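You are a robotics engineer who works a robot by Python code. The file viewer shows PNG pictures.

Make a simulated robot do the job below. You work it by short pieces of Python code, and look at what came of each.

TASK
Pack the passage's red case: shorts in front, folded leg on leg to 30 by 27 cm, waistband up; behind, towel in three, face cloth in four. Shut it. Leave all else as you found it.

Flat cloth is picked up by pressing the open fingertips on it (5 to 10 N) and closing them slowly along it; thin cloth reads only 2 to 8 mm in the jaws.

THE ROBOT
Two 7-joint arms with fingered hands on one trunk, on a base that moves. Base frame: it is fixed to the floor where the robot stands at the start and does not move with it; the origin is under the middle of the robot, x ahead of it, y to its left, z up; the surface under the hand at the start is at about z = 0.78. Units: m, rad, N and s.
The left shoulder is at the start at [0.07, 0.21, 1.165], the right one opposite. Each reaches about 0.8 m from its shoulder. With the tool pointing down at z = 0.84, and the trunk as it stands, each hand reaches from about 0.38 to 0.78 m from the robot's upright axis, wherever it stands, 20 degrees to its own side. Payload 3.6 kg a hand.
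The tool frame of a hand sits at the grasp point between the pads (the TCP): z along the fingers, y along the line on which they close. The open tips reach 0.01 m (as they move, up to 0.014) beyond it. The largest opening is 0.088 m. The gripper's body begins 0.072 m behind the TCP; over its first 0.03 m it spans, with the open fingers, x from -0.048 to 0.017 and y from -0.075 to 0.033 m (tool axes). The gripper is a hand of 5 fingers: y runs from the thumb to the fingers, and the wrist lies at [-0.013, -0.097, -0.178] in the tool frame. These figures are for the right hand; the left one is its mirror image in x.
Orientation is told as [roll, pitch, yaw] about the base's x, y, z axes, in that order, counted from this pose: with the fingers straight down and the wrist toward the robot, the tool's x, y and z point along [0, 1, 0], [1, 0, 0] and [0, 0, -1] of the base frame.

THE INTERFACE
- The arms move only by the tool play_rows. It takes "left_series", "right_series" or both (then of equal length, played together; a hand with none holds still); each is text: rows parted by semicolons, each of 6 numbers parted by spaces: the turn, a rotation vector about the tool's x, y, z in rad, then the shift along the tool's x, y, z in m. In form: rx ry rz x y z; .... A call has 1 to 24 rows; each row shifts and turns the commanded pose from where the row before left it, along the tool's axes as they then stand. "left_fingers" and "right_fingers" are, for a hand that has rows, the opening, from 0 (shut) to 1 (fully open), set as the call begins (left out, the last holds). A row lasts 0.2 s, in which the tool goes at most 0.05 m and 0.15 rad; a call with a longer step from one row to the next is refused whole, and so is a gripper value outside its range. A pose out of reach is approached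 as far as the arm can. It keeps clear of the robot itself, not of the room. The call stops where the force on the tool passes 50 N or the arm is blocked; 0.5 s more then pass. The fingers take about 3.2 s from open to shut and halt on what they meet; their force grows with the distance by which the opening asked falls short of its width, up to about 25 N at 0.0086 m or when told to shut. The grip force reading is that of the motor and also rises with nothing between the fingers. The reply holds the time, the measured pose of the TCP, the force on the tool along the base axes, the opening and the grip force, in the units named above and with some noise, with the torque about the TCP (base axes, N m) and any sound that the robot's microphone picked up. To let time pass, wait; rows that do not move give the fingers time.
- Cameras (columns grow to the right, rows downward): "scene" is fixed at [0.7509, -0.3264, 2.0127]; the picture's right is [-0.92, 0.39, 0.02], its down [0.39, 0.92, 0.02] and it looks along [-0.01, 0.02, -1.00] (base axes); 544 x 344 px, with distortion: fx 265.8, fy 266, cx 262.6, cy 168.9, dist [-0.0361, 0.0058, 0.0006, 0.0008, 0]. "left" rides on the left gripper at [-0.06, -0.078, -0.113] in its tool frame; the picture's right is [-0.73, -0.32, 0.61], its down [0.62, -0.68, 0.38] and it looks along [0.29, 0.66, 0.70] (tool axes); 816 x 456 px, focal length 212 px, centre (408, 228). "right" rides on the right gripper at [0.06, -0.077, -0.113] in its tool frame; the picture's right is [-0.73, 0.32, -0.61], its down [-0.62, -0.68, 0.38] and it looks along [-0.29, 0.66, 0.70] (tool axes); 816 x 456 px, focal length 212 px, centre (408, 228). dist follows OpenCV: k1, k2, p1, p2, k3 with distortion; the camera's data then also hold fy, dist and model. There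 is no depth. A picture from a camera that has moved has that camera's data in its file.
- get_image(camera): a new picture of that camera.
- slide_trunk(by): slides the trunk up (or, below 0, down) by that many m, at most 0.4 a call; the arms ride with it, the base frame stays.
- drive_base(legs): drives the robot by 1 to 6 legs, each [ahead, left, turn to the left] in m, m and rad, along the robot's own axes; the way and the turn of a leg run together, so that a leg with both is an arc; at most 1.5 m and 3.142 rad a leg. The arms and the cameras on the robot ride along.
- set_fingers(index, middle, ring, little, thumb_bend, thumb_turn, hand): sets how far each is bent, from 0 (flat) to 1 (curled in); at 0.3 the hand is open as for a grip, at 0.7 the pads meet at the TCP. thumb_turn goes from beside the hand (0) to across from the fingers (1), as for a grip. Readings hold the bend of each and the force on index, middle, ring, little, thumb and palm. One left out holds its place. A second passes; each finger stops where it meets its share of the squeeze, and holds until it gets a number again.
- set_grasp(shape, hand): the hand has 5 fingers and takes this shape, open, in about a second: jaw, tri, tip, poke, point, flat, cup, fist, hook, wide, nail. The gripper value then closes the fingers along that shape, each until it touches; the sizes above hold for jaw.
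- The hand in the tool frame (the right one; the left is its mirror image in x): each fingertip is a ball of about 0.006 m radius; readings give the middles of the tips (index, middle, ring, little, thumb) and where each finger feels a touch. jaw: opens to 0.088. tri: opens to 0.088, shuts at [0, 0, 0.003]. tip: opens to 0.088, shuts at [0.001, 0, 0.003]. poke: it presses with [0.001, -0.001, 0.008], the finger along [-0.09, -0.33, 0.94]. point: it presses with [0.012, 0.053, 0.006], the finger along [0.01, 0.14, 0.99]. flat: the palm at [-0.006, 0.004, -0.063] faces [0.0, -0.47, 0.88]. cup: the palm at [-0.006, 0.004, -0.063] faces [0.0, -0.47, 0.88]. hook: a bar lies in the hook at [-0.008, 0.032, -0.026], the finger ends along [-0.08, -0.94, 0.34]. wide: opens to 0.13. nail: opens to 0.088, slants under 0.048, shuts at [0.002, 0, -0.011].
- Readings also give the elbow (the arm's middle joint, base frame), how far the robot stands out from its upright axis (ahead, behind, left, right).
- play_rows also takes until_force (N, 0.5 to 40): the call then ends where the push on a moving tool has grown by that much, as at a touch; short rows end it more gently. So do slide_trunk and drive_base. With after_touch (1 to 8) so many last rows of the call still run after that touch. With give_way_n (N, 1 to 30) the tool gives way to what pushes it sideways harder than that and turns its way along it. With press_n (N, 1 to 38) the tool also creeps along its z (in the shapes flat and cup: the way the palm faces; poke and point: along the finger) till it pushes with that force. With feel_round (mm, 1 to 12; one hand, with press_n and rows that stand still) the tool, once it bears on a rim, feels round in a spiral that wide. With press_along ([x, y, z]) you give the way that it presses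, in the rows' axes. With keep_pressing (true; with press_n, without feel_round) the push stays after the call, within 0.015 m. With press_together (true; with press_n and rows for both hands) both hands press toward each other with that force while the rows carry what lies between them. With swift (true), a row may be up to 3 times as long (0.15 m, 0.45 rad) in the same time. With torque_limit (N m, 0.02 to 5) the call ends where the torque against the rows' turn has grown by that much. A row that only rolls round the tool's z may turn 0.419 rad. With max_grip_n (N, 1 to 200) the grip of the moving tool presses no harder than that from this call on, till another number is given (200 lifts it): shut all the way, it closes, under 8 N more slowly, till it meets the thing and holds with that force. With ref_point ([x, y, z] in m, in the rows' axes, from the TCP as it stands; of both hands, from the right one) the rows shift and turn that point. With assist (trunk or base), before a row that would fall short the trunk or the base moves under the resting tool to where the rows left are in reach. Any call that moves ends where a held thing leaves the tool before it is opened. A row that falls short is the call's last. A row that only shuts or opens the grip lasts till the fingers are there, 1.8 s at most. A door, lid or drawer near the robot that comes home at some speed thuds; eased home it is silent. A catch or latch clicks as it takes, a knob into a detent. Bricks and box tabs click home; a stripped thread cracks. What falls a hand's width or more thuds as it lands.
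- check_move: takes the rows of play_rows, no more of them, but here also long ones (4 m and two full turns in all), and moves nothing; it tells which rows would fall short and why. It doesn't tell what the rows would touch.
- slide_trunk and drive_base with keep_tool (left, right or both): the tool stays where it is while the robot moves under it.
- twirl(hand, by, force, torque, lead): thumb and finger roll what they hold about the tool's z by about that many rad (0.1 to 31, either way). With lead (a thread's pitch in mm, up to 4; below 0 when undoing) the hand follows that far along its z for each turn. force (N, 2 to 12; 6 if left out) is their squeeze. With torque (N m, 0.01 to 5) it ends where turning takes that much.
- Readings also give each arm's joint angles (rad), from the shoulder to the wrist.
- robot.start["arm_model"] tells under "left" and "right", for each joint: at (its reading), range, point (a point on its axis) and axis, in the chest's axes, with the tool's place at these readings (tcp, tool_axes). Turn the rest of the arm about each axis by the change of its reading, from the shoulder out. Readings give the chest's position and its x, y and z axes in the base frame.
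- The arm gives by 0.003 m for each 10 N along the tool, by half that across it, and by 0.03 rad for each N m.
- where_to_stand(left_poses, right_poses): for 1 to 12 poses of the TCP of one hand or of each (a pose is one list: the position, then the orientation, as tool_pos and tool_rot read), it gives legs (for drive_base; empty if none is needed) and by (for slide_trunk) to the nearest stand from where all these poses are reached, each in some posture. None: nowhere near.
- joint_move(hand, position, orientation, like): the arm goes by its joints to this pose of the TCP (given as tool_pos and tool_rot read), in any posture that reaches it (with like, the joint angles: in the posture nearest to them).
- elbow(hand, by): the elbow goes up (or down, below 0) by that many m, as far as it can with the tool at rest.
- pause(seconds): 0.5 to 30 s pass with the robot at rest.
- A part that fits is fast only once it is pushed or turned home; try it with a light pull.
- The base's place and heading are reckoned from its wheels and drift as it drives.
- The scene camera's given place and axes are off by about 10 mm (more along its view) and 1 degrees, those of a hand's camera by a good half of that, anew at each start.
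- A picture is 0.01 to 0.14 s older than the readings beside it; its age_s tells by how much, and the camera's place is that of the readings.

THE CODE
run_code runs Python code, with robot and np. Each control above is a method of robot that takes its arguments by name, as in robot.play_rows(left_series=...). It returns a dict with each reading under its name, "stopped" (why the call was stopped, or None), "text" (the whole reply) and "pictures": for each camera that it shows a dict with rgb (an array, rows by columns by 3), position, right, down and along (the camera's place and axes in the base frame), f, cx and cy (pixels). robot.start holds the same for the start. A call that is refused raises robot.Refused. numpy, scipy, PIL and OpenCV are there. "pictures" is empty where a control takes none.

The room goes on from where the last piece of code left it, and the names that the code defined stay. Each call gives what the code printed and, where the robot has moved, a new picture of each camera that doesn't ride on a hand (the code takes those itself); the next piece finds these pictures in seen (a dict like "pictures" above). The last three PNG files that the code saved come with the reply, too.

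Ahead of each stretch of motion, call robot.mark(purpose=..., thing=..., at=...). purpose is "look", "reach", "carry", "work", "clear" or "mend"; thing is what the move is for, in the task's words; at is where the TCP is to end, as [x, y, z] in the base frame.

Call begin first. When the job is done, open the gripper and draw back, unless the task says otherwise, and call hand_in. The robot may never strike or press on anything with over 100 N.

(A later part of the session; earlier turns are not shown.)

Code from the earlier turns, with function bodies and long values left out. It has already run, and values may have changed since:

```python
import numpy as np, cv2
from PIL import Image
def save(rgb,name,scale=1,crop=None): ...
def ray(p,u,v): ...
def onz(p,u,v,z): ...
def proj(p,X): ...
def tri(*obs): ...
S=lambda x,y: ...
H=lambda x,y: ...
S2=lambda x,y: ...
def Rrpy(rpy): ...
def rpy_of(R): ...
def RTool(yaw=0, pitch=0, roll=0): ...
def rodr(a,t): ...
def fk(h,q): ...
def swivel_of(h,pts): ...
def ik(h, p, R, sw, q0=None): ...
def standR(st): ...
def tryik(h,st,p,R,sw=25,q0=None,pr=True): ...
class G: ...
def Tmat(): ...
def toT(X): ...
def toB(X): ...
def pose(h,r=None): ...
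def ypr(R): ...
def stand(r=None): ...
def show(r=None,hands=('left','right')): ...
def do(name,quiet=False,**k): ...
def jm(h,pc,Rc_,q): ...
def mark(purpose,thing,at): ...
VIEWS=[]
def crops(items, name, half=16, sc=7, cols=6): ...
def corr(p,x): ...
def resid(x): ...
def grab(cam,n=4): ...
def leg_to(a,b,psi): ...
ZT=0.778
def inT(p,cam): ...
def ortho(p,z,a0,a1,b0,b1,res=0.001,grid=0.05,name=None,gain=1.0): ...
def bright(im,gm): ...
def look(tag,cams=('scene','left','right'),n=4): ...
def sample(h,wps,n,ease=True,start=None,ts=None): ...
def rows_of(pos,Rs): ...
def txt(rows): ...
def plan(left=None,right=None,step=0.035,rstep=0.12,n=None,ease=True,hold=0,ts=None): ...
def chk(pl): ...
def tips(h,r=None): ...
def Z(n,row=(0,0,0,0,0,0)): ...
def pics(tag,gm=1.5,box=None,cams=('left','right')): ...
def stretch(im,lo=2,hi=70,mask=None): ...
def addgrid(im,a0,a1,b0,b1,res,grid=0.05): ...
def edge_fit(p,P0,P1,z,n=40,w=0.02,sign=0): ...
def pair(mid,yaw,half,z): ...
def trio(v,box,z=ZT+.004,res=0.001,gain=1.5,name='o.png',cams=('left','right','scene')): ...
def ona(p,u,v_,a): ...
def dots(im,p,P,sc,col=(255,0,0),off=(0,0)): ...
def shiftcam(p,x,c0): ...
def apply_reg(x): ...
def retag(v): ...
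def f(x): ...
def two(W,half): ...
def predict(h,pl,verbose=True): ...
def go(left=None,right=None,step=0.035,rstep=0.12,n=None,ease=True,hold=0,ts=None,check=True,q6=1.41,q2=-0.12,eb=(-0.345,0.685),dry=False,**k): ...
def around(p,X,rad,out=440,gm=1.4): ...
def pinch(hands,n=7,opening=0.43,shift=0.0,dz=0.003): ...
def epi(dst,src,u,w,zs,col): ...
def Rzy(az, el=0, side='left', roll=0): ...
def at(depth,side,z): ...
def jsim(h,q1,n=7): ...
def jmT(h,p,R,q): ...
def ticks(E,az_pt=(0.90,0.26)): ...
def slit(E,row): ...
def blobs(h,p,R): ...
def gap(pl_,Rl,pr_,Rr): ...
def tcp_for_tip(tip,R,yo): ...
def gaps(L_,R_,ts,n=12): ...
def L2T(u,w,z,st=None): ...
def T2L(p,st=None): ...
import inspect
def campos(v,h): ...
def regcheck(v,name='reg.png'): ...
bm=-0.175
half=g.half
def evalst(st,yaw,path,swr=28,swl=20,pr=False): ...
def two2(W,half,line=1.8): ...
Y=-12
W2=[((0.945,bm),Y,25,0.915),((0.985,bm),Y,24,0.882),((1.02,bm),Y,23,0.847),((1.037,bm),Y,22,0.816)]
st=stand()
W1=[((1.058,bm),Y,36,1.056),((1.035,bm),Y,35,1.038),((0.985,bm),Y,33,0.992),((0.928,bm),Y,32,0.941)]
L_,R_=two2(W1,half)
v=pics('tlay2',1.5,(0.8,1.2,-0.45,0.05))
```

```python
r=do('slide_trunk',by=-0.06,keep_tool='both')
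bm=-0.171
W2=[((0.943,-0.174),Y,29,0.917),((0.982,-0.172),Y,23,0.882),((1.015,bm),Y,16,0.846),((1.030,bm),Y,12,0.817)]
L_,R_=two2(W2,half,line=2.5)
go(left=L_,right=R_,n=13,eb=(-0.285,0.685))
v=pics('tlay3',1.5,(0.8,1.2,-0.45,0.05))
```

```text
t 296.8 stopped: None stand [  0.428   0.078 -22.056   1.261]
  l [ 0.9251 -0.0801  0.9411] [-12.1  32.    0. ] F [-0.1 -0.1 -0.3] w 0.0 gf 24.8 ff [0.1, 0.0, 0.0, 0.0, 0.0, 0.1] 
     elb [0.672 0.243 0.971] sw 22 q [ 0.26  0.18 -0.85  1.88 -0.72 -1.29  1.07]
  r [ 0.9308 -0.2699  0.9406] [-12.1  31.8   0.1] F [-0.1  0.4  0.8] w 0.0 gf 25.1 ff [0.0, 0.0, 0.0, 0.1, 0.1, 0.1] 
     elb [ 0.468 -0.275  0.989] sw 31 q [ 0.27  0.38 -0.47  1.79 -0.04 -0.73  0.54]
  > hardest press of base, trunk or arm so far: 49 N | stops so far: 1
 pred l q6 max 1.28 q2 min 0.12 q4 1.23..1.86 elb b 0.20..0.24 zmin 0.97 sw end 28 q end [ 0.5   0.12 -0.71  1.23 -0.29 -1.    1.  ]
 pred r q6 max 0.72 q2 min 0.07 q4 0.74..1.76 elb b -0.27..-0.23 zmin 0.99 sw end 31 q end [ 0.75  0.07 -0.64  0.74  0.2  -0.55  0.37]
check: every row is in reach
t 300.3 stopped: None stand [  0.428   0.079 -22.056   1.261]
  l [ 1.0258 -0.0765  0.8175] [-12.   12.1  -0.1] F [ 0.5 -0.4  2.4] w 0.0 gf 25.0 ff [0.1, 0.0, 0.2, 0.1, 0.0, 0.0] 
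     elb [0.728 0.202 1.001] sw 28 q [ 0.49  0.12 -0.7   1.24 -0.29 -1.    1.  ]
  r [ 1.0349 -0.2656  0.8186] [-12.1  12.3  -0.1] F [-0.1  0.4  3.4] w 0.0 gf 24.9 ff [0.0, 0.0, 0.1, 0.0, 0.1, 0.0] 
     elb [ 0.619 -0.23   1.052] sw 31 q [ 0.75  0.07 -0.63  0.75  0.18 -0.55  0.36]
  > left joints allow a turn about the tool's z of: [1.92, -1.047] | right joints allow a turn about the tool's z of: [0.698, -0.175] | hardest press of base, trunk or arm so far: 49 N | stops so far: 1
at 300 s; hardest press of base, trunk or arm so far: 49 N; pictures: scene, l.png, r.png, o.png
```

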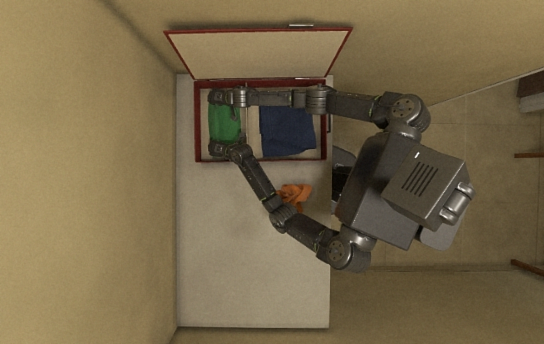

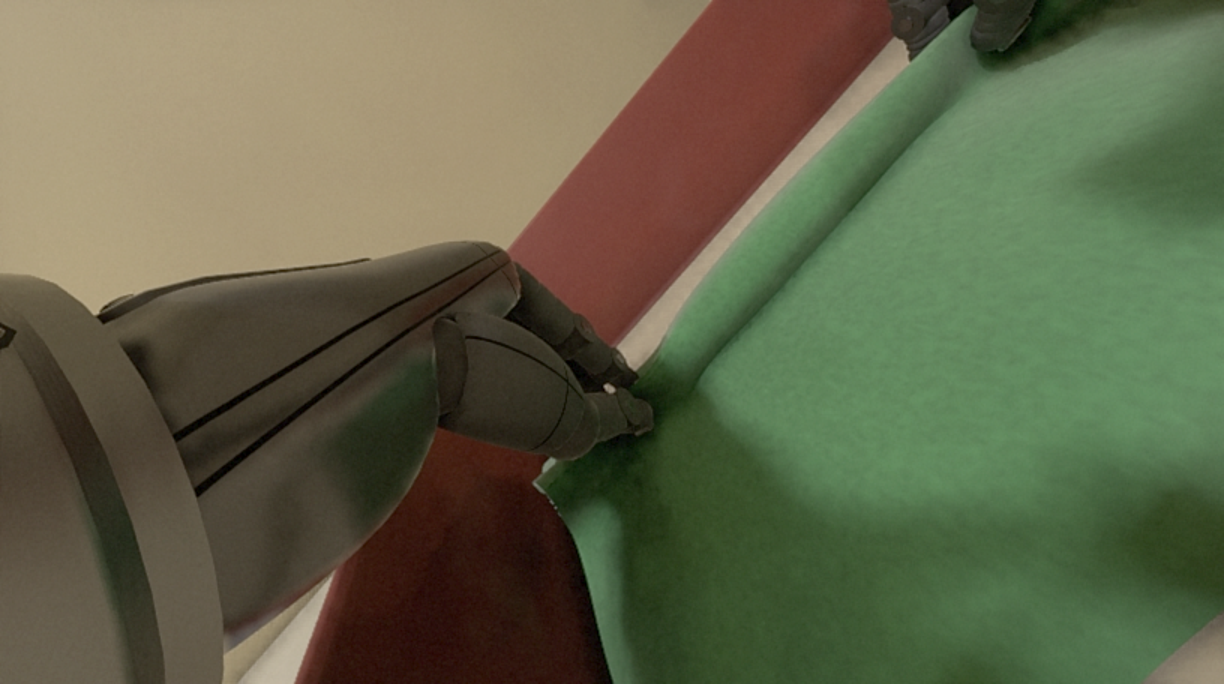

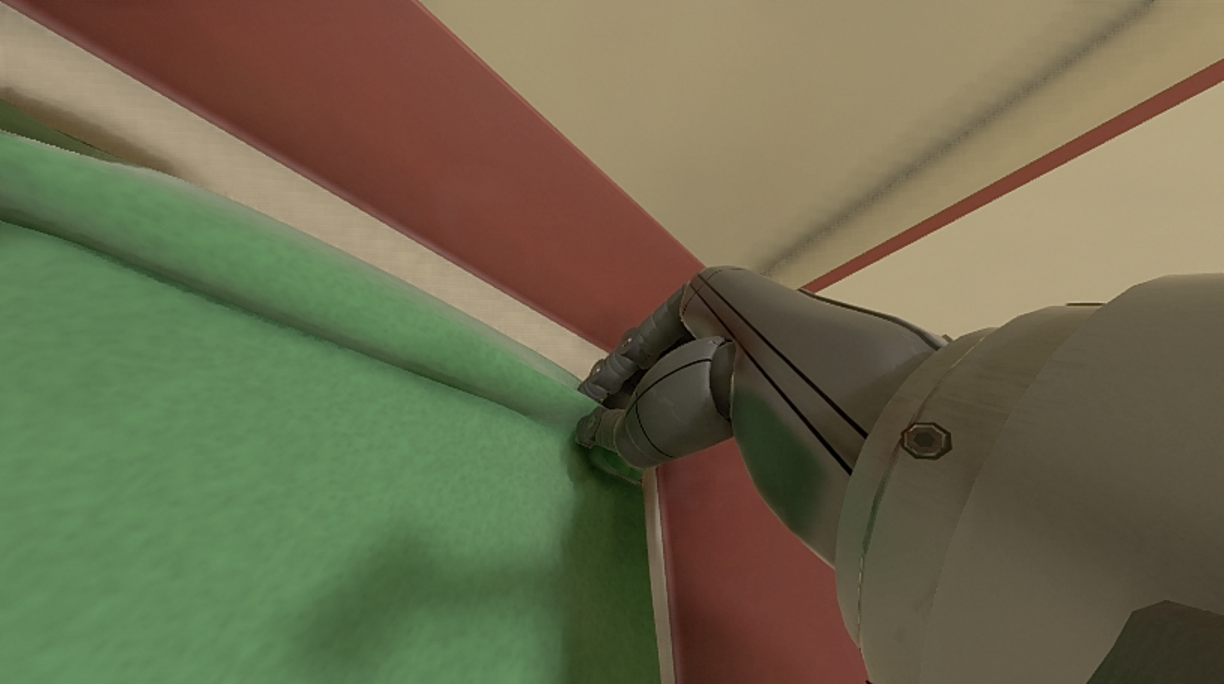

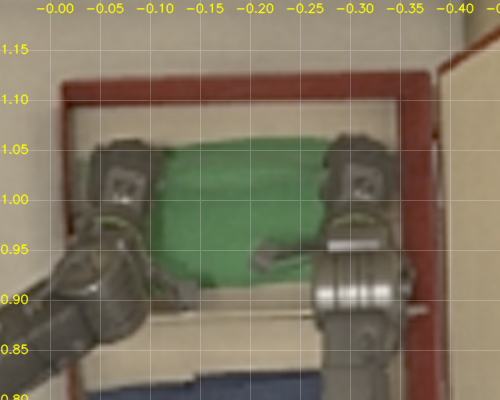

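```python
mark('clear','towel',(1.03,-0.26,0.93))
pl_,pr_=pose('left')[0],pose('right')[0]
go(left=[(pl_+[0.014,-0.004,0.001],RTool(-12,9))],right=[(pr_+[0.014,-0.001,0.001],RTool(-12,9))],n=8,left_fingers=0.45,right_fingers=0.45,eb=(-0.285,0.685))
pl_,pr_=pose('left')[0],pose('right')[0]
go(left=[(pl_+[0,0,0.03],None),(pl_+[-0.02,0.005,0.115],RTool(-12,16))],right=[(pr_+[0,0,0.03],None),(pr_+[-0.02,0.005,0.115],RTool(-12,16))],eb=(-0.285,0.685))
v=pics('tlay4',1.5,(0.8,1.2,-0.45,0.05))
```

```text
pred l q6 max 1.00 q2 min 0.09 q4 1.14..1.23 elb b 0.19..0.20 zmin 1.00 sw end 28 q end [ 0.56  0.09 -0.69  1.14 -0.21 -0.99  0.94]
 pred r q6 max 0.55 q2 min -0.01 q4 0.50..0.73 elb b -0.23..-0.22 zmin 1.05 sw end 31 q end [ 0.88 -0.01 -0.64  0.5   0.3  -0.51  0.26]
check: every row is in reach
t 303.3 stopped: None stand [  0.429   0.078 -22.056   1.261]
  l [ 1.0401 -0.0801  0.8174] [-12.    9.1   0.1] F [-0.4  0.5 -0.2] w 0.0395 gf 0.0 ff [0.0, 0.0, 0.0, 0.0, 0.1, 0.0] 
     elb [0.741 0.189 1.012] sw 28 q [ 0.56  0.09 -0.69  1.15 -0.22 -1.    0.94]
  r [ 1.0484 -0.2672  0.8184] [-12.1   8.8   0.2] F [-0.6  0.1  0.8] w 0.0399 gf 0.0 ff [0.0, 0.0, 0.0, 0.0, 0.0, 0.0] 
     elb [ 0.65  -0.218  1.082] sw 31 q [ 0.87 -0.   -0.63  0.51  0.3  -0.52  0.26]
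  > left joints allow a turn about the tool's z of: [1.571, -1.047] | right joints allow a turn about the tool's z of: [0.524, 0.0] | hardest press of base, trunk or arm so far: 49 N | stops so far: 1
 pred l q6 max 1.29 q2 min 0.11 q4 1.21..1.61 elb b 0.19..0.22 zmin 1.01 sw end 28 q end [ 0.52  0.17 -0.68  1.61 -0.24 -1.29  0.88]
 pred r q6 max 0.90 q2 min 0.04 q4 0.65..1.27 elb b -0.26..-0.23 zmin 1.05 sw end 32 q end [ 0.7   0.2  -0.6   1.27  0.19 -0.9   0.41]
check: every row is in reach
t 305.7 stopped: None stand [  0.429   0.078 -22.056   1.26 ]
  l [ 1.0201 -0.0747  0.9323] [-12.   15.6  -0.1] F [ 0.4  0.7 -0.5] w 0.0395 gf 0.1 ff [0.0, 0.0, 0.1, 0.1, 0.0, 0.0] 
     elb [0.743 0.217 1.008] sw 28 q [ 0.53  0.18 -0.68  1.61 -0.23 -1.3   0.88]
  r [ 1.0287 -0.2615  0.9336] [-11.6  15.8  -0.2] F [0.5 0.5 1.1] w 0.0399 gf 0.1 ff [0.0, 0.1, 0.0, 0.1, 0.0, 0.1] 
     elb [ 0.594 -0.265  1.046] sw 33 q [ 0.71  0.21 -0.62  1.27  0.2  -0.9   0.42]
  > left joints allow a turn about the tool's z of: [2.618, -0.349] | right joints allow a turn about the tool's z of: [1.571, -1.222] | hardest press of base, trunk or arm so far: 49 N | stops so far: 1
at 306 s; hardest press of base, trunk or arm so far: 49 N; pictures: scene, l.png, r.png, o.png
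```

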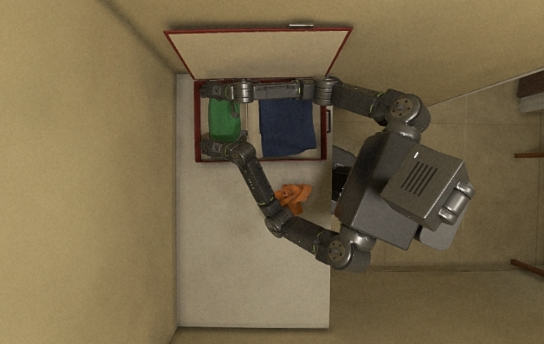

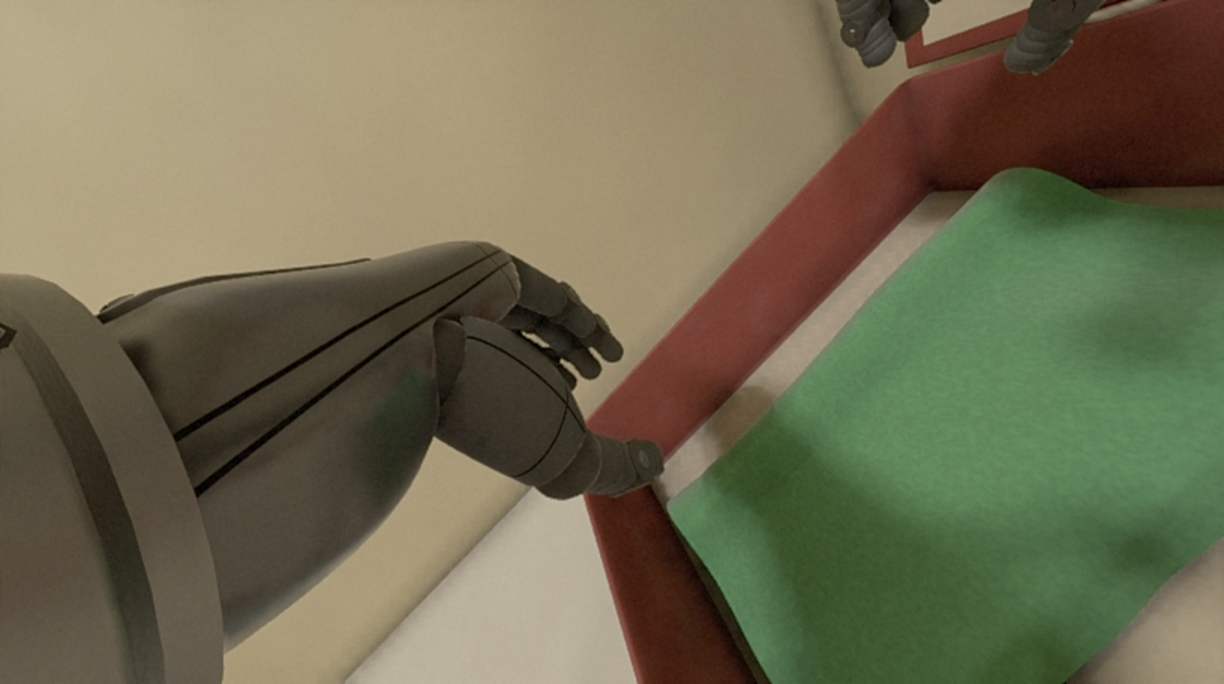

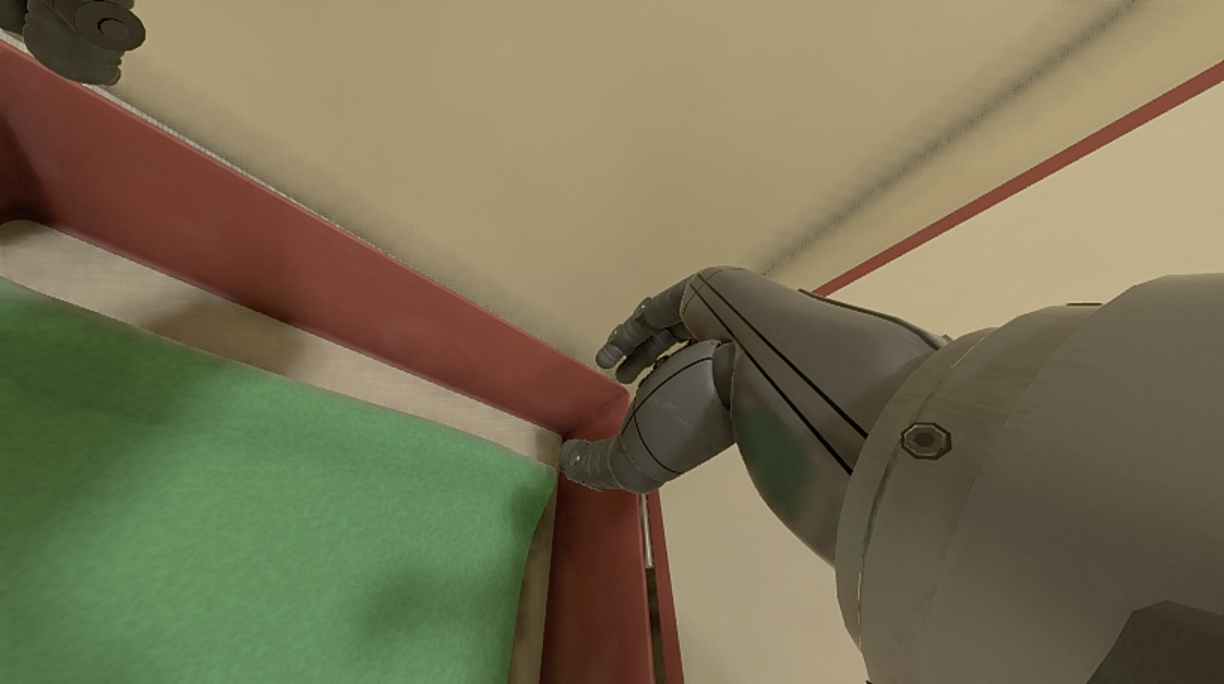

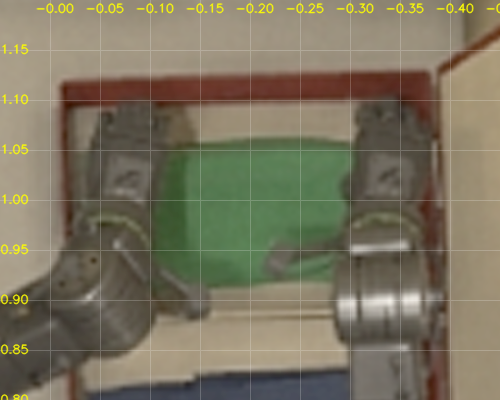

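```python
X=np.array([0.695,0.15,0.795]);cands=[]
for i,v in enumerate(VIEWS):
    for c in ('left','right'):
        if c not in v: continue
        p=v[c];cam=around(p,X,0.14,out=300,gm=1.4)
        if cam is None: continue
        im=cam['rgb'].astype(int);m=(im[...,0]>im[...,1]*1.3)&(im[...,1]>im[...,2]*1.35)&(im[...,0]>70)
        if m.mean()>0.06: cands.append((i,c,v['tag'],round(m.mean(),2),np.linalg.norm(p['position']-X).round(2),p['position'].round(2)))
for c in cands: print(c)
sel=sorted(cands,key=lambda c:c[4]-c[3])[:12]
ims=[]
for c in sel:
    im=around(VIEWS[c[0]][c[1]],X,0.14,out=380,gm=1.4)['rgb'].copy();cv2.putText(im,'%d %s'%(c[0],c[1]),(5,20),0,0.6,(255,255,0),1);ims.append(im)
while len(ims)%4: ims.append(ims[0]*0)
Image.fromarray(np.vstack([np.hstack(ims[i:i+4]) for i in range(0,len(ims),4)])).save('t.png')
ortho(VIEWS[-1]['scene'],0.79,0.55,0.85,0.02,0.30,res=0.0004,name='o.png',gain=1.5);
```

```text
(0, 'left', 'start', np.float64(0.15), np.float64(0.49), array([0.35, 0.35, 1.09]))
(0, 'right', 'start', np.float64(0.19), np.float64(0.37), array([ 0.49, -0.04,  1.04]))
(1, 'left', 'ready', np.float64(0.1), np.float64(0.45), array([0.37, 0.36, 1.01]))
(1, 'right', 'ready', np.float64(0.2), np.float64(0.32), array([0.47, 0.15, 1.03]))
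(7, 'right', 'mid1', np.float64(0.07), np.float64(0.29), array([0.63, 0.36, 0.98]))
(8, 'right', 'end1', np.float64(0.09), np.float64(0.31), array([0.49, 0.37, 0.88]))
(14, 'right', 'rake3', np.float64(0.13), np.float64(0.23), array([0.59, 0.25, 0.97]))
(15, 'right', 'smooth0', np.float64(0.13), np.float64(0.23), array([0.59, 0.25, 0.97]))
(24, 'left', 'lay2', np.float64(0.1), np.float64(0.36), array([ 0.57, -0.15,  0.93]))
(28, 'left', 'clear1', np.float64(0.12), np.float64(0.27), array([0.68, 0.09, 1.06]))
(30, 'right', 'pinchA', np.float64(0.09), np.float64(0.15), array([0.78, 0.2 , 0.91]))
(32, 'left', 'hangT2', np.float64(0.06), np.float64(0.41), array([0.59, 0.46, 1.05]))
(42, 'right', 'preLay2', np.float64(0.21), np.float64(0.71), array([0.25, 0.3 , 1.33]))
(43, 'left', 'preLay3', np.float64(0.11), np.float64(0.54), array([0.27, 0.42, 1.  ]))
(43, 'right', 'preLay3', np.float64(0.11), np.float64(0.48), array([0.3 , 0.32, 1.01]))
(48, 'right', 'foldT3', np.float64(0.07), np.float64(0.26), array([0.66, 0.32, 0.99]))
at 306 s; hardest press of base, trunk or arm so far: 49 N; pictures: t.png, o.png
```

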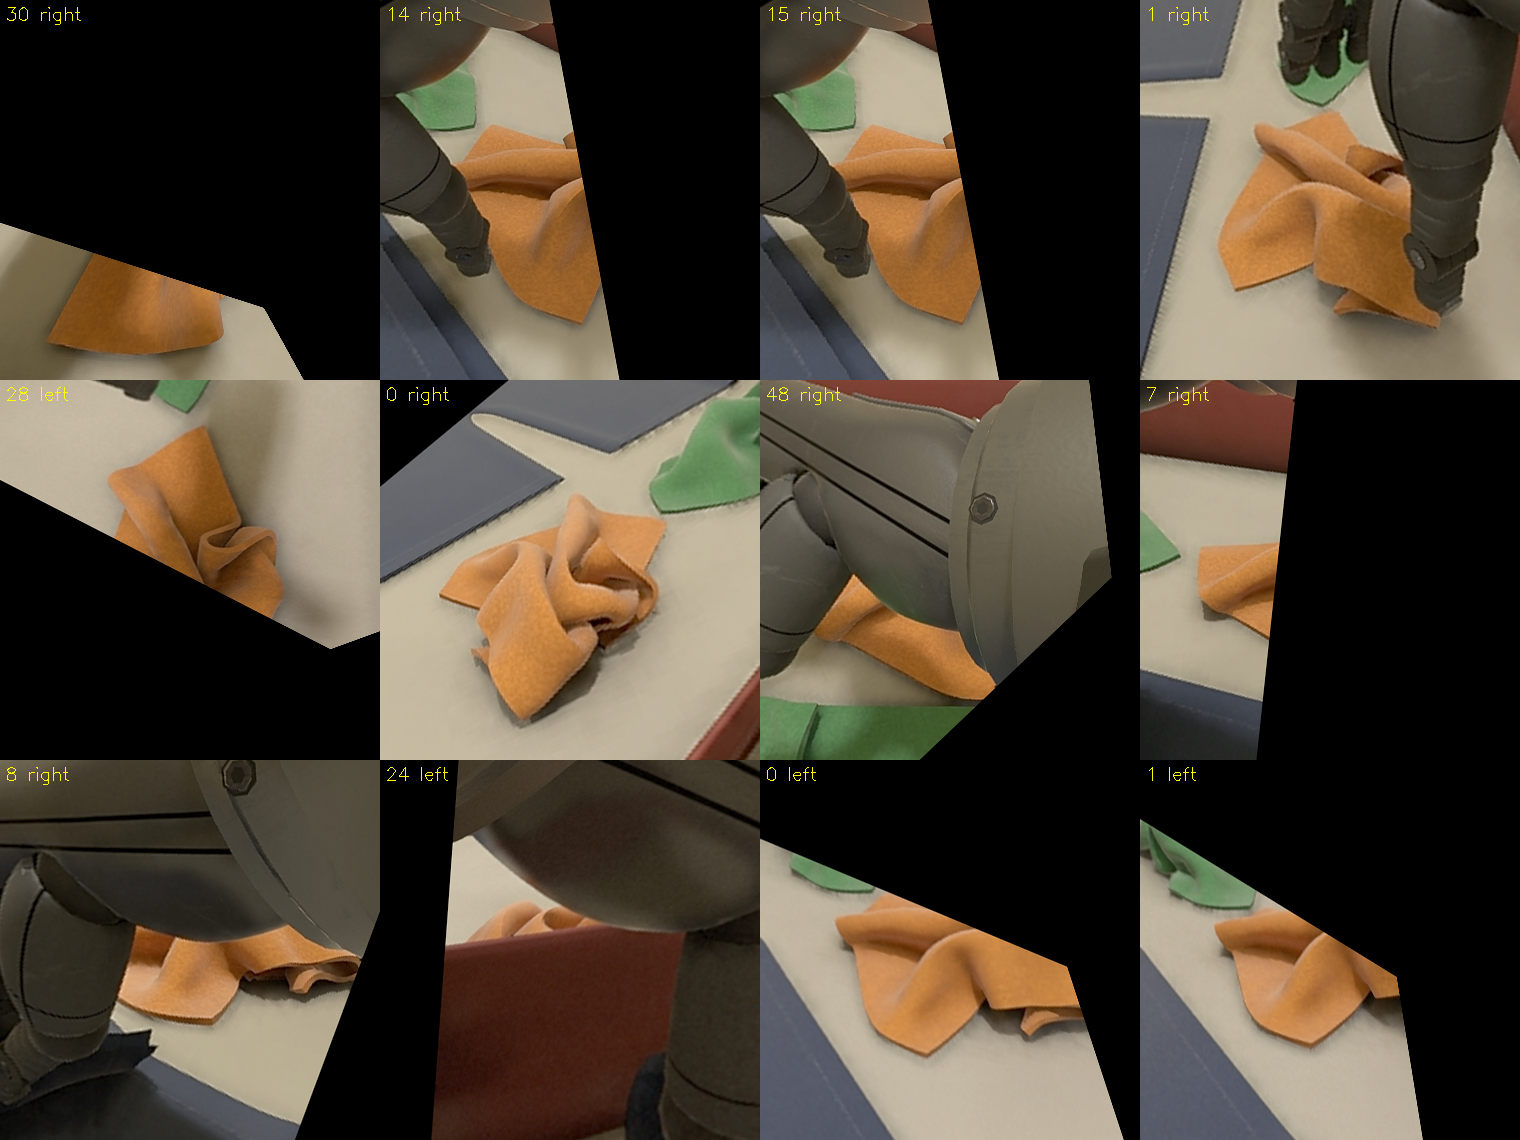

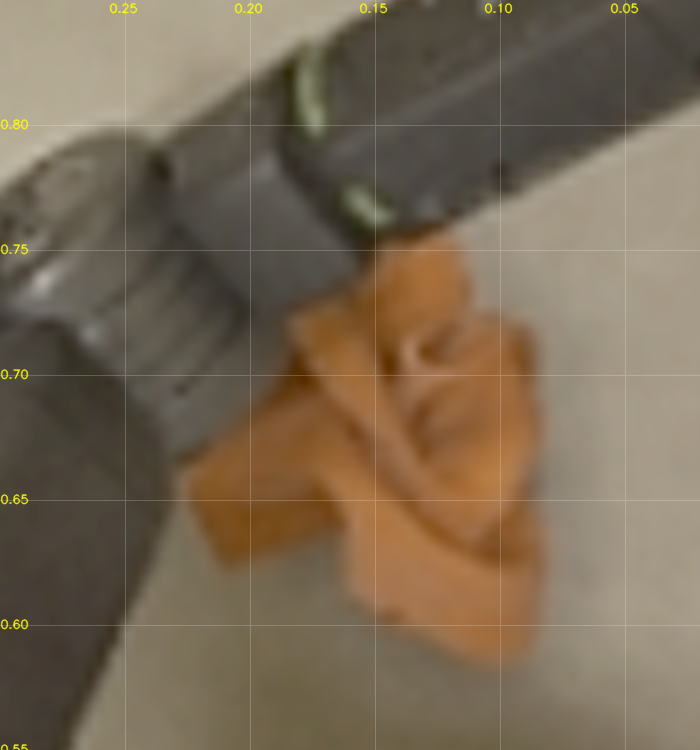

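```python
v=VIEWS[-1]
print('far right floor',tri((v['left'],*H(930,190)),(v['right'],*H(561,436))), onz(v['left'],*H(930,190),0.787),onz(v['right'],*H(561,436),0.787))
print('far left floor',onz(v['right'],*H(48,222),0.787))
print('far right rim',tri((v['left'],*H(908,78)),(v['right'],*H(628,392))))
v2=[x for x in VIEWS if x['tag']=='tlay2'][0]
print('rim far left',onz(v2['right'],*H(135,74),0.878),'rim far right',onz(v2['right'],*H(580,358),0.878))
A=ortho(v2['scene'],0.787,0.98,1.16,-0.42,0.04,res=0.0004,gain=1.5);B=ortho(v2['scene'],0.878,0.98,1.16,-0.42,0.04,res=0.0004,gain=1.5)
Image.fromarray(np.vstack([A,B])).save('o.png')
ims=[ortho(VIEWS[i][c],0.782,0.56,0.84,0.05,0.28,res=0.0006,gain=1.4) for i,c in ((1,'right'),(14,'right'),(28,'left'))]
ims.append(ortho([x for x in VIEWS if x['tag']=='tl2'][0]['scene'],0.782,0.56,0.84,0.05,0.28,res=0.0006,gain=1.4))
Image.fromarray(np.hstack(ims)).save('t.png')
```

```text
far right floor (array([ 1.1052, -0.336 ,  0.7843]), [0.001, 0.001]) [ 1.1041 -0.3334  0.787 ] [ 1.1021 -0.3344  0.787 ]
far left floor [ 1.093  -0.0185  0.787 ]
far right rim (array([ 1.1097, -0.3423,  0.8728]), [0.0004, 0.0004])
rim far left [ 1.0822 -0.0144  0.878 ] rim far right [ 1.0989 -0.3356  0.878 ]
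at 306 s; hardest press of base, trunk or arm so far: 49 N; pictures: o.png, t.png
```

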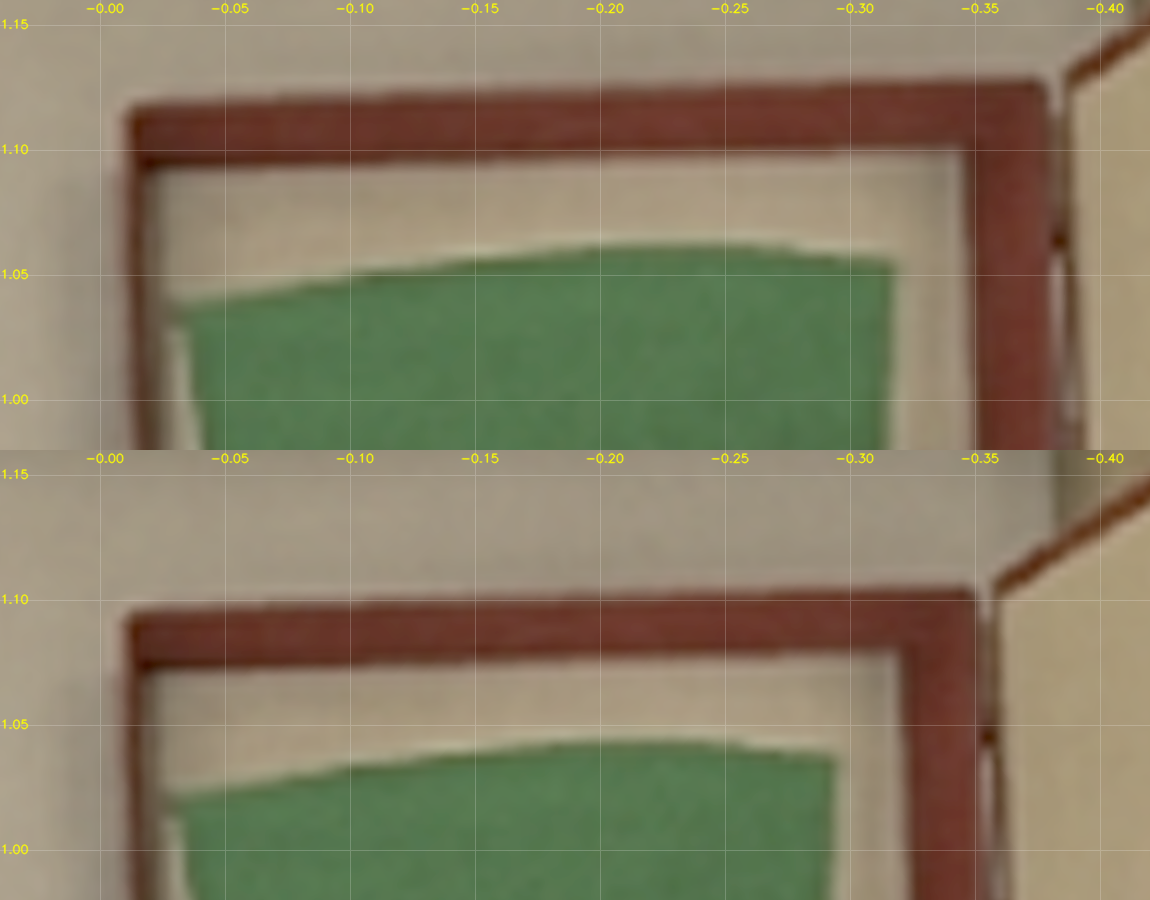

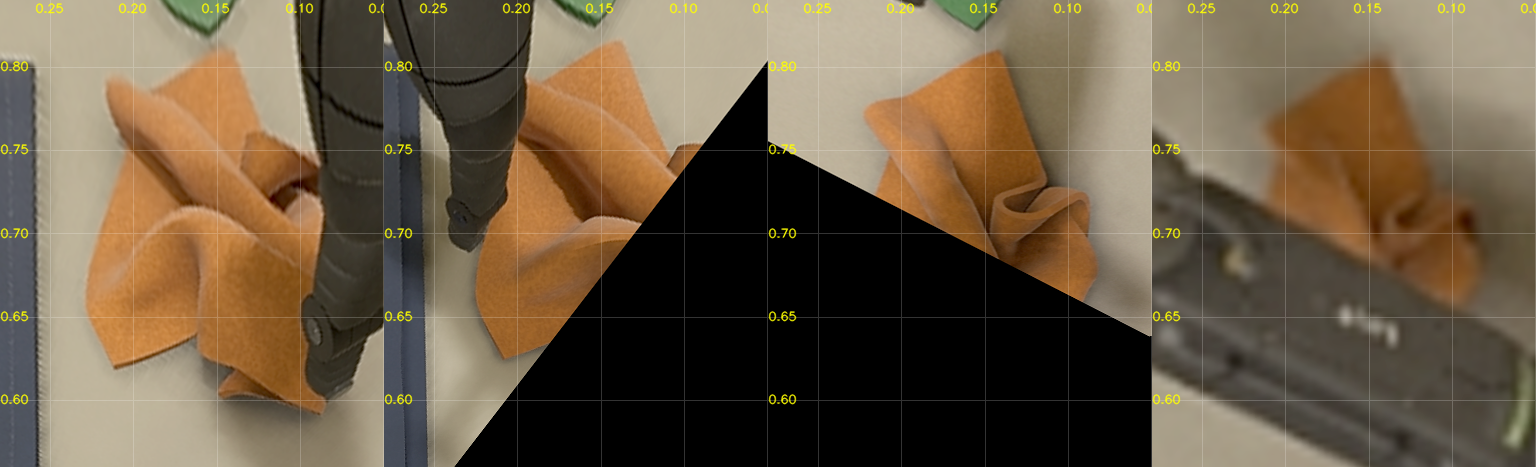

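```python
apply_reg(np.array([-0.001,-0.008,0.0]));show()
PB=np.array([0.657,0.197,0.795]);PA=np.array([0.775,0.147,0.795])
for st in [(0.25,0.05,25,1.30),(0.22,0.10,15,1.30),(0.22,0.12,20,1.33),(0.20,0.14,10,1.30)]:
    print(st)
    for y in (70,85):
        for sw in (0,20):
            tryik('left',st,PB,RTool(y),sw,[0.3,0,-0.3,1.0,0.5,-1.0,1.5])
    tryik('left',st,(0.72,0.35,0.82),RTool(5),25)
    tryik('right',st,PA,RTool(25),28)
```

```text
t 305.7 stopped: None stand [  0.428   0.07  -22.056   1.26 ]
  l [ 1.0191 -0.0827  0.9323] [-12.   15.6  -0.1] F [ 0.4  0.7 -0.5] w 0.0395 gf 0.1 ff [0.0, 0.0, 0.1, 0.1, 0.0, 0.0] 
     elb [0.742 0.209 1.008] sw 28 q [ 0.53  0.18 -0.68  1.61 -0.23 -1.3   0.88]
  r [ 1.0277 -0.2695  0.9336] [-11.6  15.8  -0.2] F [0.5 0.5 1.1] w 0.0399 gf 0.1 ff [0.0, 0.1, 0.0, 0.1, 0.0, 0.1] 
     elb [ 0.593 -0.273  1.046] sw 33 q [ 0.71  0.21 -0.62  1.27  0.2  -0.9   0.42]
  > left joints allow a turn about the tool's z of: [2.618, -0.349] | right joints allow a turn about the tool's z of: [1.571, -1.222] | hardest press of base, trunk or arm so far: 49 N | stops so far: 1
(0.25, 0.05, 25, 1.3)
l [0.657 0.197 0.795] err 0.005 sw -19 elb [0.33 0.18 1.03] wr [0.61 0.11 0.97] q [ 0.12 -0.38 -0.55  1.16 -0.9  -1.39  1.51]
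l [0.657 0.197 0.795] err 0.005 sw -19 elb [0.33 0.18 1.03] wr [0.61 0.11 0.97] q [ 0.12 -0.38 -0.55  1.16 -0.9  -1.39  1.51]
l [0.657 0.197 0.795] err 0.041 sw -20 elb [0.33 0.18 1.03] wr [0.61 0.12 0.96] q [ 0.12 -0.38 -0.52  1.14 -0.9  -1.39  1.72]
l [0.657 0.197 0.795] err 0.041 sw -20 elb [0.33 0.18 1.03] wr [0.61 0.12 0.96] q [ 0.12 -0.38 -0.52  1.14 -0.9  -1.39  1.72]
l [0.72 0.35 0.82] err 0.000 sw 25 elb [0.33 0.36 1.03] wr [0.62 0.35 1.  ] q [ 0.39  0.17 -0.58  1.31  0.24 -0.93  0.18]
r [0.775 0.147 0.795] err 0.000 sw 28 elb [ 0.51 -0.13  1.01] wr [0.69 0.09 0.97] q [ 0.24  0.27 -0.57  1.45 -0.01 -0.97  0.63]
(0.22, 0.1, 15, 1.3)
l [0.657 0.197 0.795] err 0.020 sw -19 elb [0.33 0.22 1.03] wr [0.6  0.12 0.97] q [ 0.16 -0.38 -0.47  1.13 -0.91 -1.39  1.61]
l [0.657 0.197 0.795] err 0.020 sw -19 elb [0.33 0.22 1.03] wr [0.6  0.12 0.97] q [ 0.16 -0.38 -0.47  1.12 -0.9  -1.39  1.61]
l [0.657 0.197 0.795] err 0.056 sw -19 elb [0.33 0.22 1.03] wr [0.6  0.13 0.96] q [ 0.17 -0.38 -0.44  1.08 -0.88 -1.39  1.83]
l [0.657 0.197 0.795] err 0.056 sw -19 elb [0.34 0.22 1.03] wr [0.6  0.13 0.96] q [ 0.17 -0.38 -0.44  1.08 -0.88 -1.39  1.83]
l [0.72 0.35 0.82] err 0.000 sw 25 elb [0.33 0.4  1.02] wr [0.62 0.35 1.  ] q [ 0.33  0.21 -0.52  1.39  0.14 -0.97  0.35]
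r [0.775 0.147 0.795] err 0.000 sw 28 elb [ 0.48 -0.1   1.03] wr [0.69 0.09 0.97] q [ 0.36  0.21 -0.61  1.28  0.12 -0.88  0.43]
(0.22, 0.12, 20, 1.33)
l [0.657 0.197 0.795] err 0.016 sw 4 elb [0.37 0.26 1.08] wr [0.61 0.12 0.97] q [ 0.38 -0.38 -0.83  0.74 -0.59 -1.39  1.89]
l [0.657 0.197 0.795] err 0.016 sw 5 elb [0.37 0.26 1.08] wr [0.61 0.12 0.97] q [ 0.4  -0.38 -0.85  0.73 -0.57 -1.39  1.9 ]
l [0.657 0.197 0.795] err 0.021 sw 89 elb [0.45 0.28 1.15] wr [0.63 0.12 0.98] q [ 0.89 -0.38 -2.06  0.61  0.89 -1.39  2.51]
l [0.657 0.197 0.795] err 0.021 sw 90 elb [0.45 0.28 1.15] wr [0.63 0.12 0.98] q [ 0.9  -0.38 -2.07  0.61  0.9  -1.39  2.52]
l [0.72 0.35 0.82] err 0.000 sw 25 elb [0.34 0.41 1.06] wr [0.62 0.35 1.  ] q [ 0.41  0.11 -0.67  1.18  0.1  -0.85  0.4 ]
r [0.775 0.147 0.795] err 0.000 sw 28 elb [ 0.47 -0.08  1.05] wr [0.69 0.09 0.97] q [ 0.25  0.26 -0.47  1.28  0.12 -0.8   0.39]
(0.2, 0.14, 10, 1.3)
l [0.657 0.197 0.795] err 0.032 sw -16 elb [0.34 0.25 1.03] wr [0.6  0.13 0.96] q [ 0.23 -0.38 -0.47  1.03 -0.86 -1.39  1.72]
l [0.657 0.197 0.795] err 0.032 sw -16 elb [0.34 0.25 1.03] wr [0.6  0.13 0.96] q [ 0.23 -0.38 -0.47  1.03 -0.86 -1.39  1.72]
l [0.657 0.197 0.795] err 0.068 sw -15 elb [0.35 0.25 1.04] wr [0.61 0.14 0.95] q [ 0.27 -0.38 -0.44  0.95 -0.81 -1.39  1.94]
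l [0.657 0.197 0.795] err 0.068 sw -15 elb [0.35 0.25 1.04] wr [0.61 0.14 0.95] q [ 0.28 -0.38 -0.44  0.95 -0.81 -1.39  1.94]
l [0.72 0.35 0.82] err 0.000 sw 25 elb [0.34 0.43 1.02] wr [0.62 0.35 1.  ] q [ 0.33  0.21 -0.53  1.39  0.07 -0.99  0.46]
r [0.775 0.147 0.795] err 0.000 sw 28 elb [ 0.46 -0.07  1.03] wr [0.69 0.09 0.97] q [ 0.43  0.18 -0.6   1.17  0.22 -0.83  0.27]
at 306 s; hardest press of base, trunk or arm so far: 49 N; pictures: none, as the robot has not moved
```

```python
show()
PB=np.array([0.654,0.198,0.795])
for st in [(0.15,0.10,5,1.26),(0.15,0.08,0,1.26),(0.15,0.12,0,1.26),(0.16,0.12,0,1.30)]:
    print(st)
    for y in (5,18):
        tryik('left',st,PB,RTool(y),22,[0.3,0,-0.3,1.0,0.5,-1.0,1.5])
    tryik('left',st,(0.68,0.36,0.82),RTool(0),25)
    tryik('right',st,PA,RTool(25),28)
    tryik('right',st,(0.62,0.15,0.795),RTool(10),28)
```

```text
t 305.7 stopped: None stand [  0.428   0.07  -22.056   1.26 ]
  l [ 1.0191 -0.0827  0.9323] [-12.   15.6  -0.1] F [ 0.4  0.7 -0.5] w 0.0395 gf 0.1 ff [0.0, 0.0, 0.1, 0.1, 0.0, 0.0] 
     elb [0.742 0.209 1.008] sw 28 q [ 0.53  0.18 -0.68  1.61 -0.23 -1.3   0.88]
  r [ 1.0277 -0.2695  0.9336] [-11.6  15.8  -0.2] F [0.5 0.5 1.1] w 0.0399 gf 0.1 ff [0.0, 0.1, 0.0, 0.1, 0.0, 0.1] 
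     elb [ 0.593 -0.273  1.046] sw 33 q [ 0.71  0.21 -0.62  1.27  0.2  -0.9   0.42]
  > left joints allow a turn about the tool's z of: [2.618, -0.349] | right joints allow a turn about the tool's z of: [1.571, -1.222] | hardest press of base, trunk or arm so far: 49 N | stops so far: 1
(0.15, 0.1, 5, 1.26)
l [0.654 0.198 0.795] err 0.000 sw 22 elb [0.31 0.35 0.97] wr [0.56 0.2  0.97] q [ 0.29  0.15 -0.68  1.52 -0.11 -1.16  0.73]
l [0.654 0.198 0.795] err 0.000 sw 22 elb [0.32 0.34 0.98] wr [0.56 0.18 0.97] q [ 0.32  0.12 -0.73  1.49 -0.23 -1.28  1.  ]
l [0.68 0.36 0.82] err 0.000 sw 25 elb [0.29 0.41 0.98] wr [0.58 0.37 1.  ] q [ 0.26  0.31 -0.27  1.54  0.25 -1.08  0.18]
r [0.775 0.147 0.795] err 0.000 sw 28 elb [ 0.45 -0.05  1.05] wr [0.69 0.09 0.97] q [ 0.72 -0.04 -0.7   0.78  0.29 -0.77  0.23]
r [0.62  0.15  0.795] err 0.000 sw 28 elb [ 0.36 -0.12  0.98] wr [0.53 0.12 0.97] q [ 0.35  0.16 -0.93  1.56 -0.11 -1.21  0.9 ]
(0.15, 0.08, 0, 1.26)
l [0.654 0.198 0.795] err 0.000 sw 22 elb [0.3  0.34 0.97] wr [0.56 0.2  0.97] q [ 0.2   0.23 -0.54  1.63 -0.1  -1.16  0.69]
l [0.654 0.198 0.795] err 0.000 sw 22 elb [0.31 0.34 0.97] wr [0.56 0.18 0.97] q [ 0.23  0.2  -0.6   1.6  -0.22 -1.28  0.96]
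l [0.68 0.36 0.82] err 0.000 sw 25 elb [0.29 0.39 0.98] wr [0.58 0.37 1.  ] q [ 0.16  0.34 -0.09  1.6   0.29 -1.09  0.11]
r [0.775 0.147 0.795] err 0.000 sw 28 elb [ 0.46 -0.03  1.1 ] wr [0.69 0.09 0.97] q [ 0.9  -0.28 -0.75  0.33  0.36 -0.58  0.15]
r [0.62  0.15  0.795] err 0.000 sw 28 elb [ 0.36 -0.12  0.99] wr [0.53 0.12 0.97] q [ 0.43  0.04 -1.03  1.42 -0.11 -1.19  0.91]
(0.15, 0.12, 0, 1.26)
l [0.654 0.198 0.795] err 0.000 sw 22 elb [0.32 0.37 0.97] wr [0.56 0.2  0.97] q [ 0.25  0.18 -0.65  1.58 -0.14 -1.19  0.79]
l [0.654 0.198 0.795] err 0.000 sw 22 elb [0.33 0.36 0.97] wr [0.56 0.18 0.97] q [ 0.29  0.15 -0.7   1.54 -0.25 -1.32  1.05]
l [0.68 0.36 0.82] err 0.000 sw 25 elb [0.3  0.42 0.98] wr [0.58 0.37 1.  ] q [ 0.17  0.33 -0.2   1.63  0.22 -1.1   0.23]
r [0.775 0.147 0.795] err 0.000 sw 28 elb [ 0.45 -0.04  1.06] wr [0.69 0.09 0.97] q [ 0.78 -0.12 -0.73  0.65  0.35 -0.71  0.14]
r [0.62  0.15  0.795] err 0.000 sw 28 elb [ 0.35 -0.11  0.98] wr [0.53 0.12 0.97] q [ 0.37  0.14 -0.96  1.53 -0.08 -1.18  0.84]
(0.16, 0.12, 0, 1.3)
l [0.654 0.198 0.795] err 0.000 sw 22 elb [0.32 0.37 1.01] wr [0.56 0.2  0.97] q [ 0.22  0.18 -0.67  1.48 -0.19 -1.08  0.84]
l [0.654 0.198 0.795] err 0.000 sw 22 elb [0.33 0.36 1.01] wr [0.56 0.18 0.97] q [ 0.26  0.15 -0.72  1.43 -0.29 -1.21  1.11]
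l [0.68 0.36 0.82] err 0.000 sw 25 elb [0.29 0.42 1.01] wr [0.58 0.37 1.  ] q [ 0.13  0.31 -0.21  1.54  0.19 -0.98  0.23]
r [0.775 0.147 0.795] err 0.000 sw 28 elb [ 0.46 -0.01  1.11] wr [0.69 0.09 0.97] q [ 0.81 -0.19 -0.74  0.37  0.39 -0.52  0.07]
r [0.62  0.15  0.795] err 0.000 sw 28 elb [ 0.35 -0.11  1.02] wr [0.53 0.12 0.97] q [ 0.34  0.13 -0.99  1.42 -0.13 -1.07  0.9 ]
at 306 s; hardest press of base, trunk or arm so far: 49 N; pictures: none, as the robot has not moved
```

```python
mark('reach','face cloth',(0.654,0.198,0.80))
r=do('drive_base',legs=[leg_to(0.16,0.10,7)])
v=look('fc0')
go(left=[((0.66,0.215,0.90),RTool(15,4)),((0.648,0.200,0.845),RTool(15))],right=[((0.72,-0.01,0.96),RTool(20,8))],left_fingers=0.38,eb=(-0.29,0.685))
v=pics('fc1',1.5,(0.45,1.15,-0.42,0.45))
regcheck(v,'reg1.png')
```

```text
t 308.3 stopped: None stand [0.161 0.105 6.825 1.26 ]
  l [0.7531 0.2562 0.9321] [16.9 15.6 -0.1] F [-0.4  0.4  0. ] w 0.0395 gf 0.0 ff [0.1, 0.0, 0.1, 0.1, 0.0, 0.1] 
     elb [0.369 0.377 1.008] sw 28 q [ 0.53  0.18 -0.68  1.61 -0.23 -1.29  0.88]
  r [0.8506 0.097  0.9336] [17.3 15.8 -0.2] F [-0.6  0.8  0.6] w 0.0399 gf 0.1 ff [0.1, 0.0, 0.0, 0.0, 0.0, 0.0] 
     elb [ 0.472 -0.116  1.046] sw 33 q [ 0.71  0.21 -0.62  1.27  0.2  -0.9   0.41]
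  > hardest press of base, trunk or arm so far: 49 N | stops so far: 1
 pred l q6 max 1.51 q2 min 0.14 q4 1.69..1.83 elb b 0.36..0.38 zmin 0.98 sw end 22 q end [ 0.33  0.14 -0.75  1.69 -0.18 -1.42  0.9 ]
 pred r q6 max 1.24 q2 min 0.26 q4 1.38..1.96 elb b -0.24..-0.13 zmin 1.03 sw end 44 q end [ 0.4   0.6  -0.48  1.96  0.45 -1.24  0.42]
check: every row is in reach
Traceback (most recent call last):
  File "code110", line 4, in <module>
    go(left=[((0.66,0.215,0.90),RTool(15,4)),((0.648,0.200,0.845),RTool(15))],right=[((0.72,-0.01,0.96),RTool(20,8))],left_fingers=0.38,eb=(-0.29,0.685))
    ~~^^^^^^^^^^^^^^^^^^^^^^^^^^^^^^^^^^^^^^^^^^^^^^^^^^^^^^^^^^^^^^^^^^^^^^^^^^^^^^^^^^^^^^^^^^^^^^^^^^^^^^^^^^^^^^^^^^^^^^^^^^^^^^^^^^^^^^^^^^^^^^^^^^^
  File "code46", line 24, in go
    if bad: raise RuntimeError(str(bad))
            ^^^^^^^^^^^^^^^^^^^^^^^^^^^^
RuntimeError: ['left q6 1.51']
at 308 s; hardest press of base, trunk or arm so far: 49 N; pictures: scene
```

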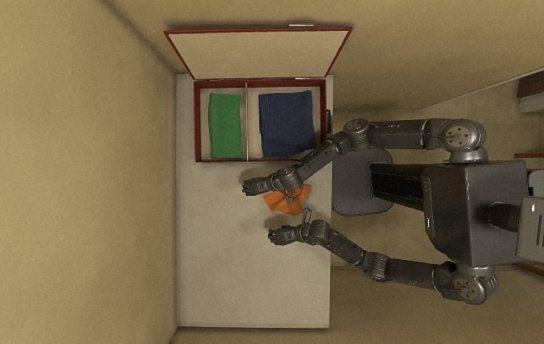

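```python
go(left=[((0.675,0.22,0.885),RTool(13,14)),((0.650,0.201,0.838),RTool(12,5))],right=[((0.74,0.0,0.95),RTool(15,10))],left_fingers=0.38,eb=(-0.29,0.685))
v=pics('fc1',1.5)
trio(v,(0.55,0.85,0.02,0.32),z=ZT+0.004,res=0.0007,name='t.png')
ortho(VIEWS[-2]['scene'],0.80,0.5,1.15,-0.42,0.05,res=0.0007,gain=1.5,name='o.png');
save(bright(v['left']['rgb'],1.5),'l.png',1.5)
```

```text
pred l q6 max 1.33 q2 min 0.18 q4 1.67..1.78 elb b 0.37..0.38 zmin 0.98 sw end 24 q end [ 0.3   0.18 -0.79  1.7  -0.24 -1.31  0.92]
 pred r q6 max 1.22 q2 min 0.25 q4 1.36..1.88 elb b -0.22..-0.13 zmin 1.02 sw end 40 q end [ 0.42  0.53 -0.5   1.88  0.32 -1.22  0.48]
check: every row is in reach
t 310.4 stopped: None stand [0.16  0.104 6.825 1.26 ]
  l [0.6491 0.2007 0.8381] [11.9  5.1 -0.1] F [0.5 0.9 0.1] w 0.0323 gf 0.0 ff [0.0, 0.0, 0.0, 0.0, 0.1, 0.1] 
     elb [0.304 0.369 0.974] sw 23 q [ 0.29  0.18 -0.78  1.7  -0.24 -1.31  0.92]
  r [ 0.7391 -0.0007  0.9503] [15.1 10.  -0.2] F [ 0.3 -0.2  0.8] w 0.0399 gf 0.1 ff [0.0, 0.0, 0.1, 0.0, 0.1, 0.0] 
     elb [ 0.4   -0.219  1.021] sw 40 q [ 0.41  0.52 -0.49  1.88  0.32 -1.22  0.47]
  > left joints allow a turn about the tool's z of: [2.967, -0.349] | right joints allow a turn about the tool's z of: [0.349, -2.618] | hardest press of base, trunk or arm so far: 49 N | stops so far: 1
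at 310 s; hardest press of base, trunk or arm so far: 49 N; pictures: scene, t.png, o.png, l.png
```

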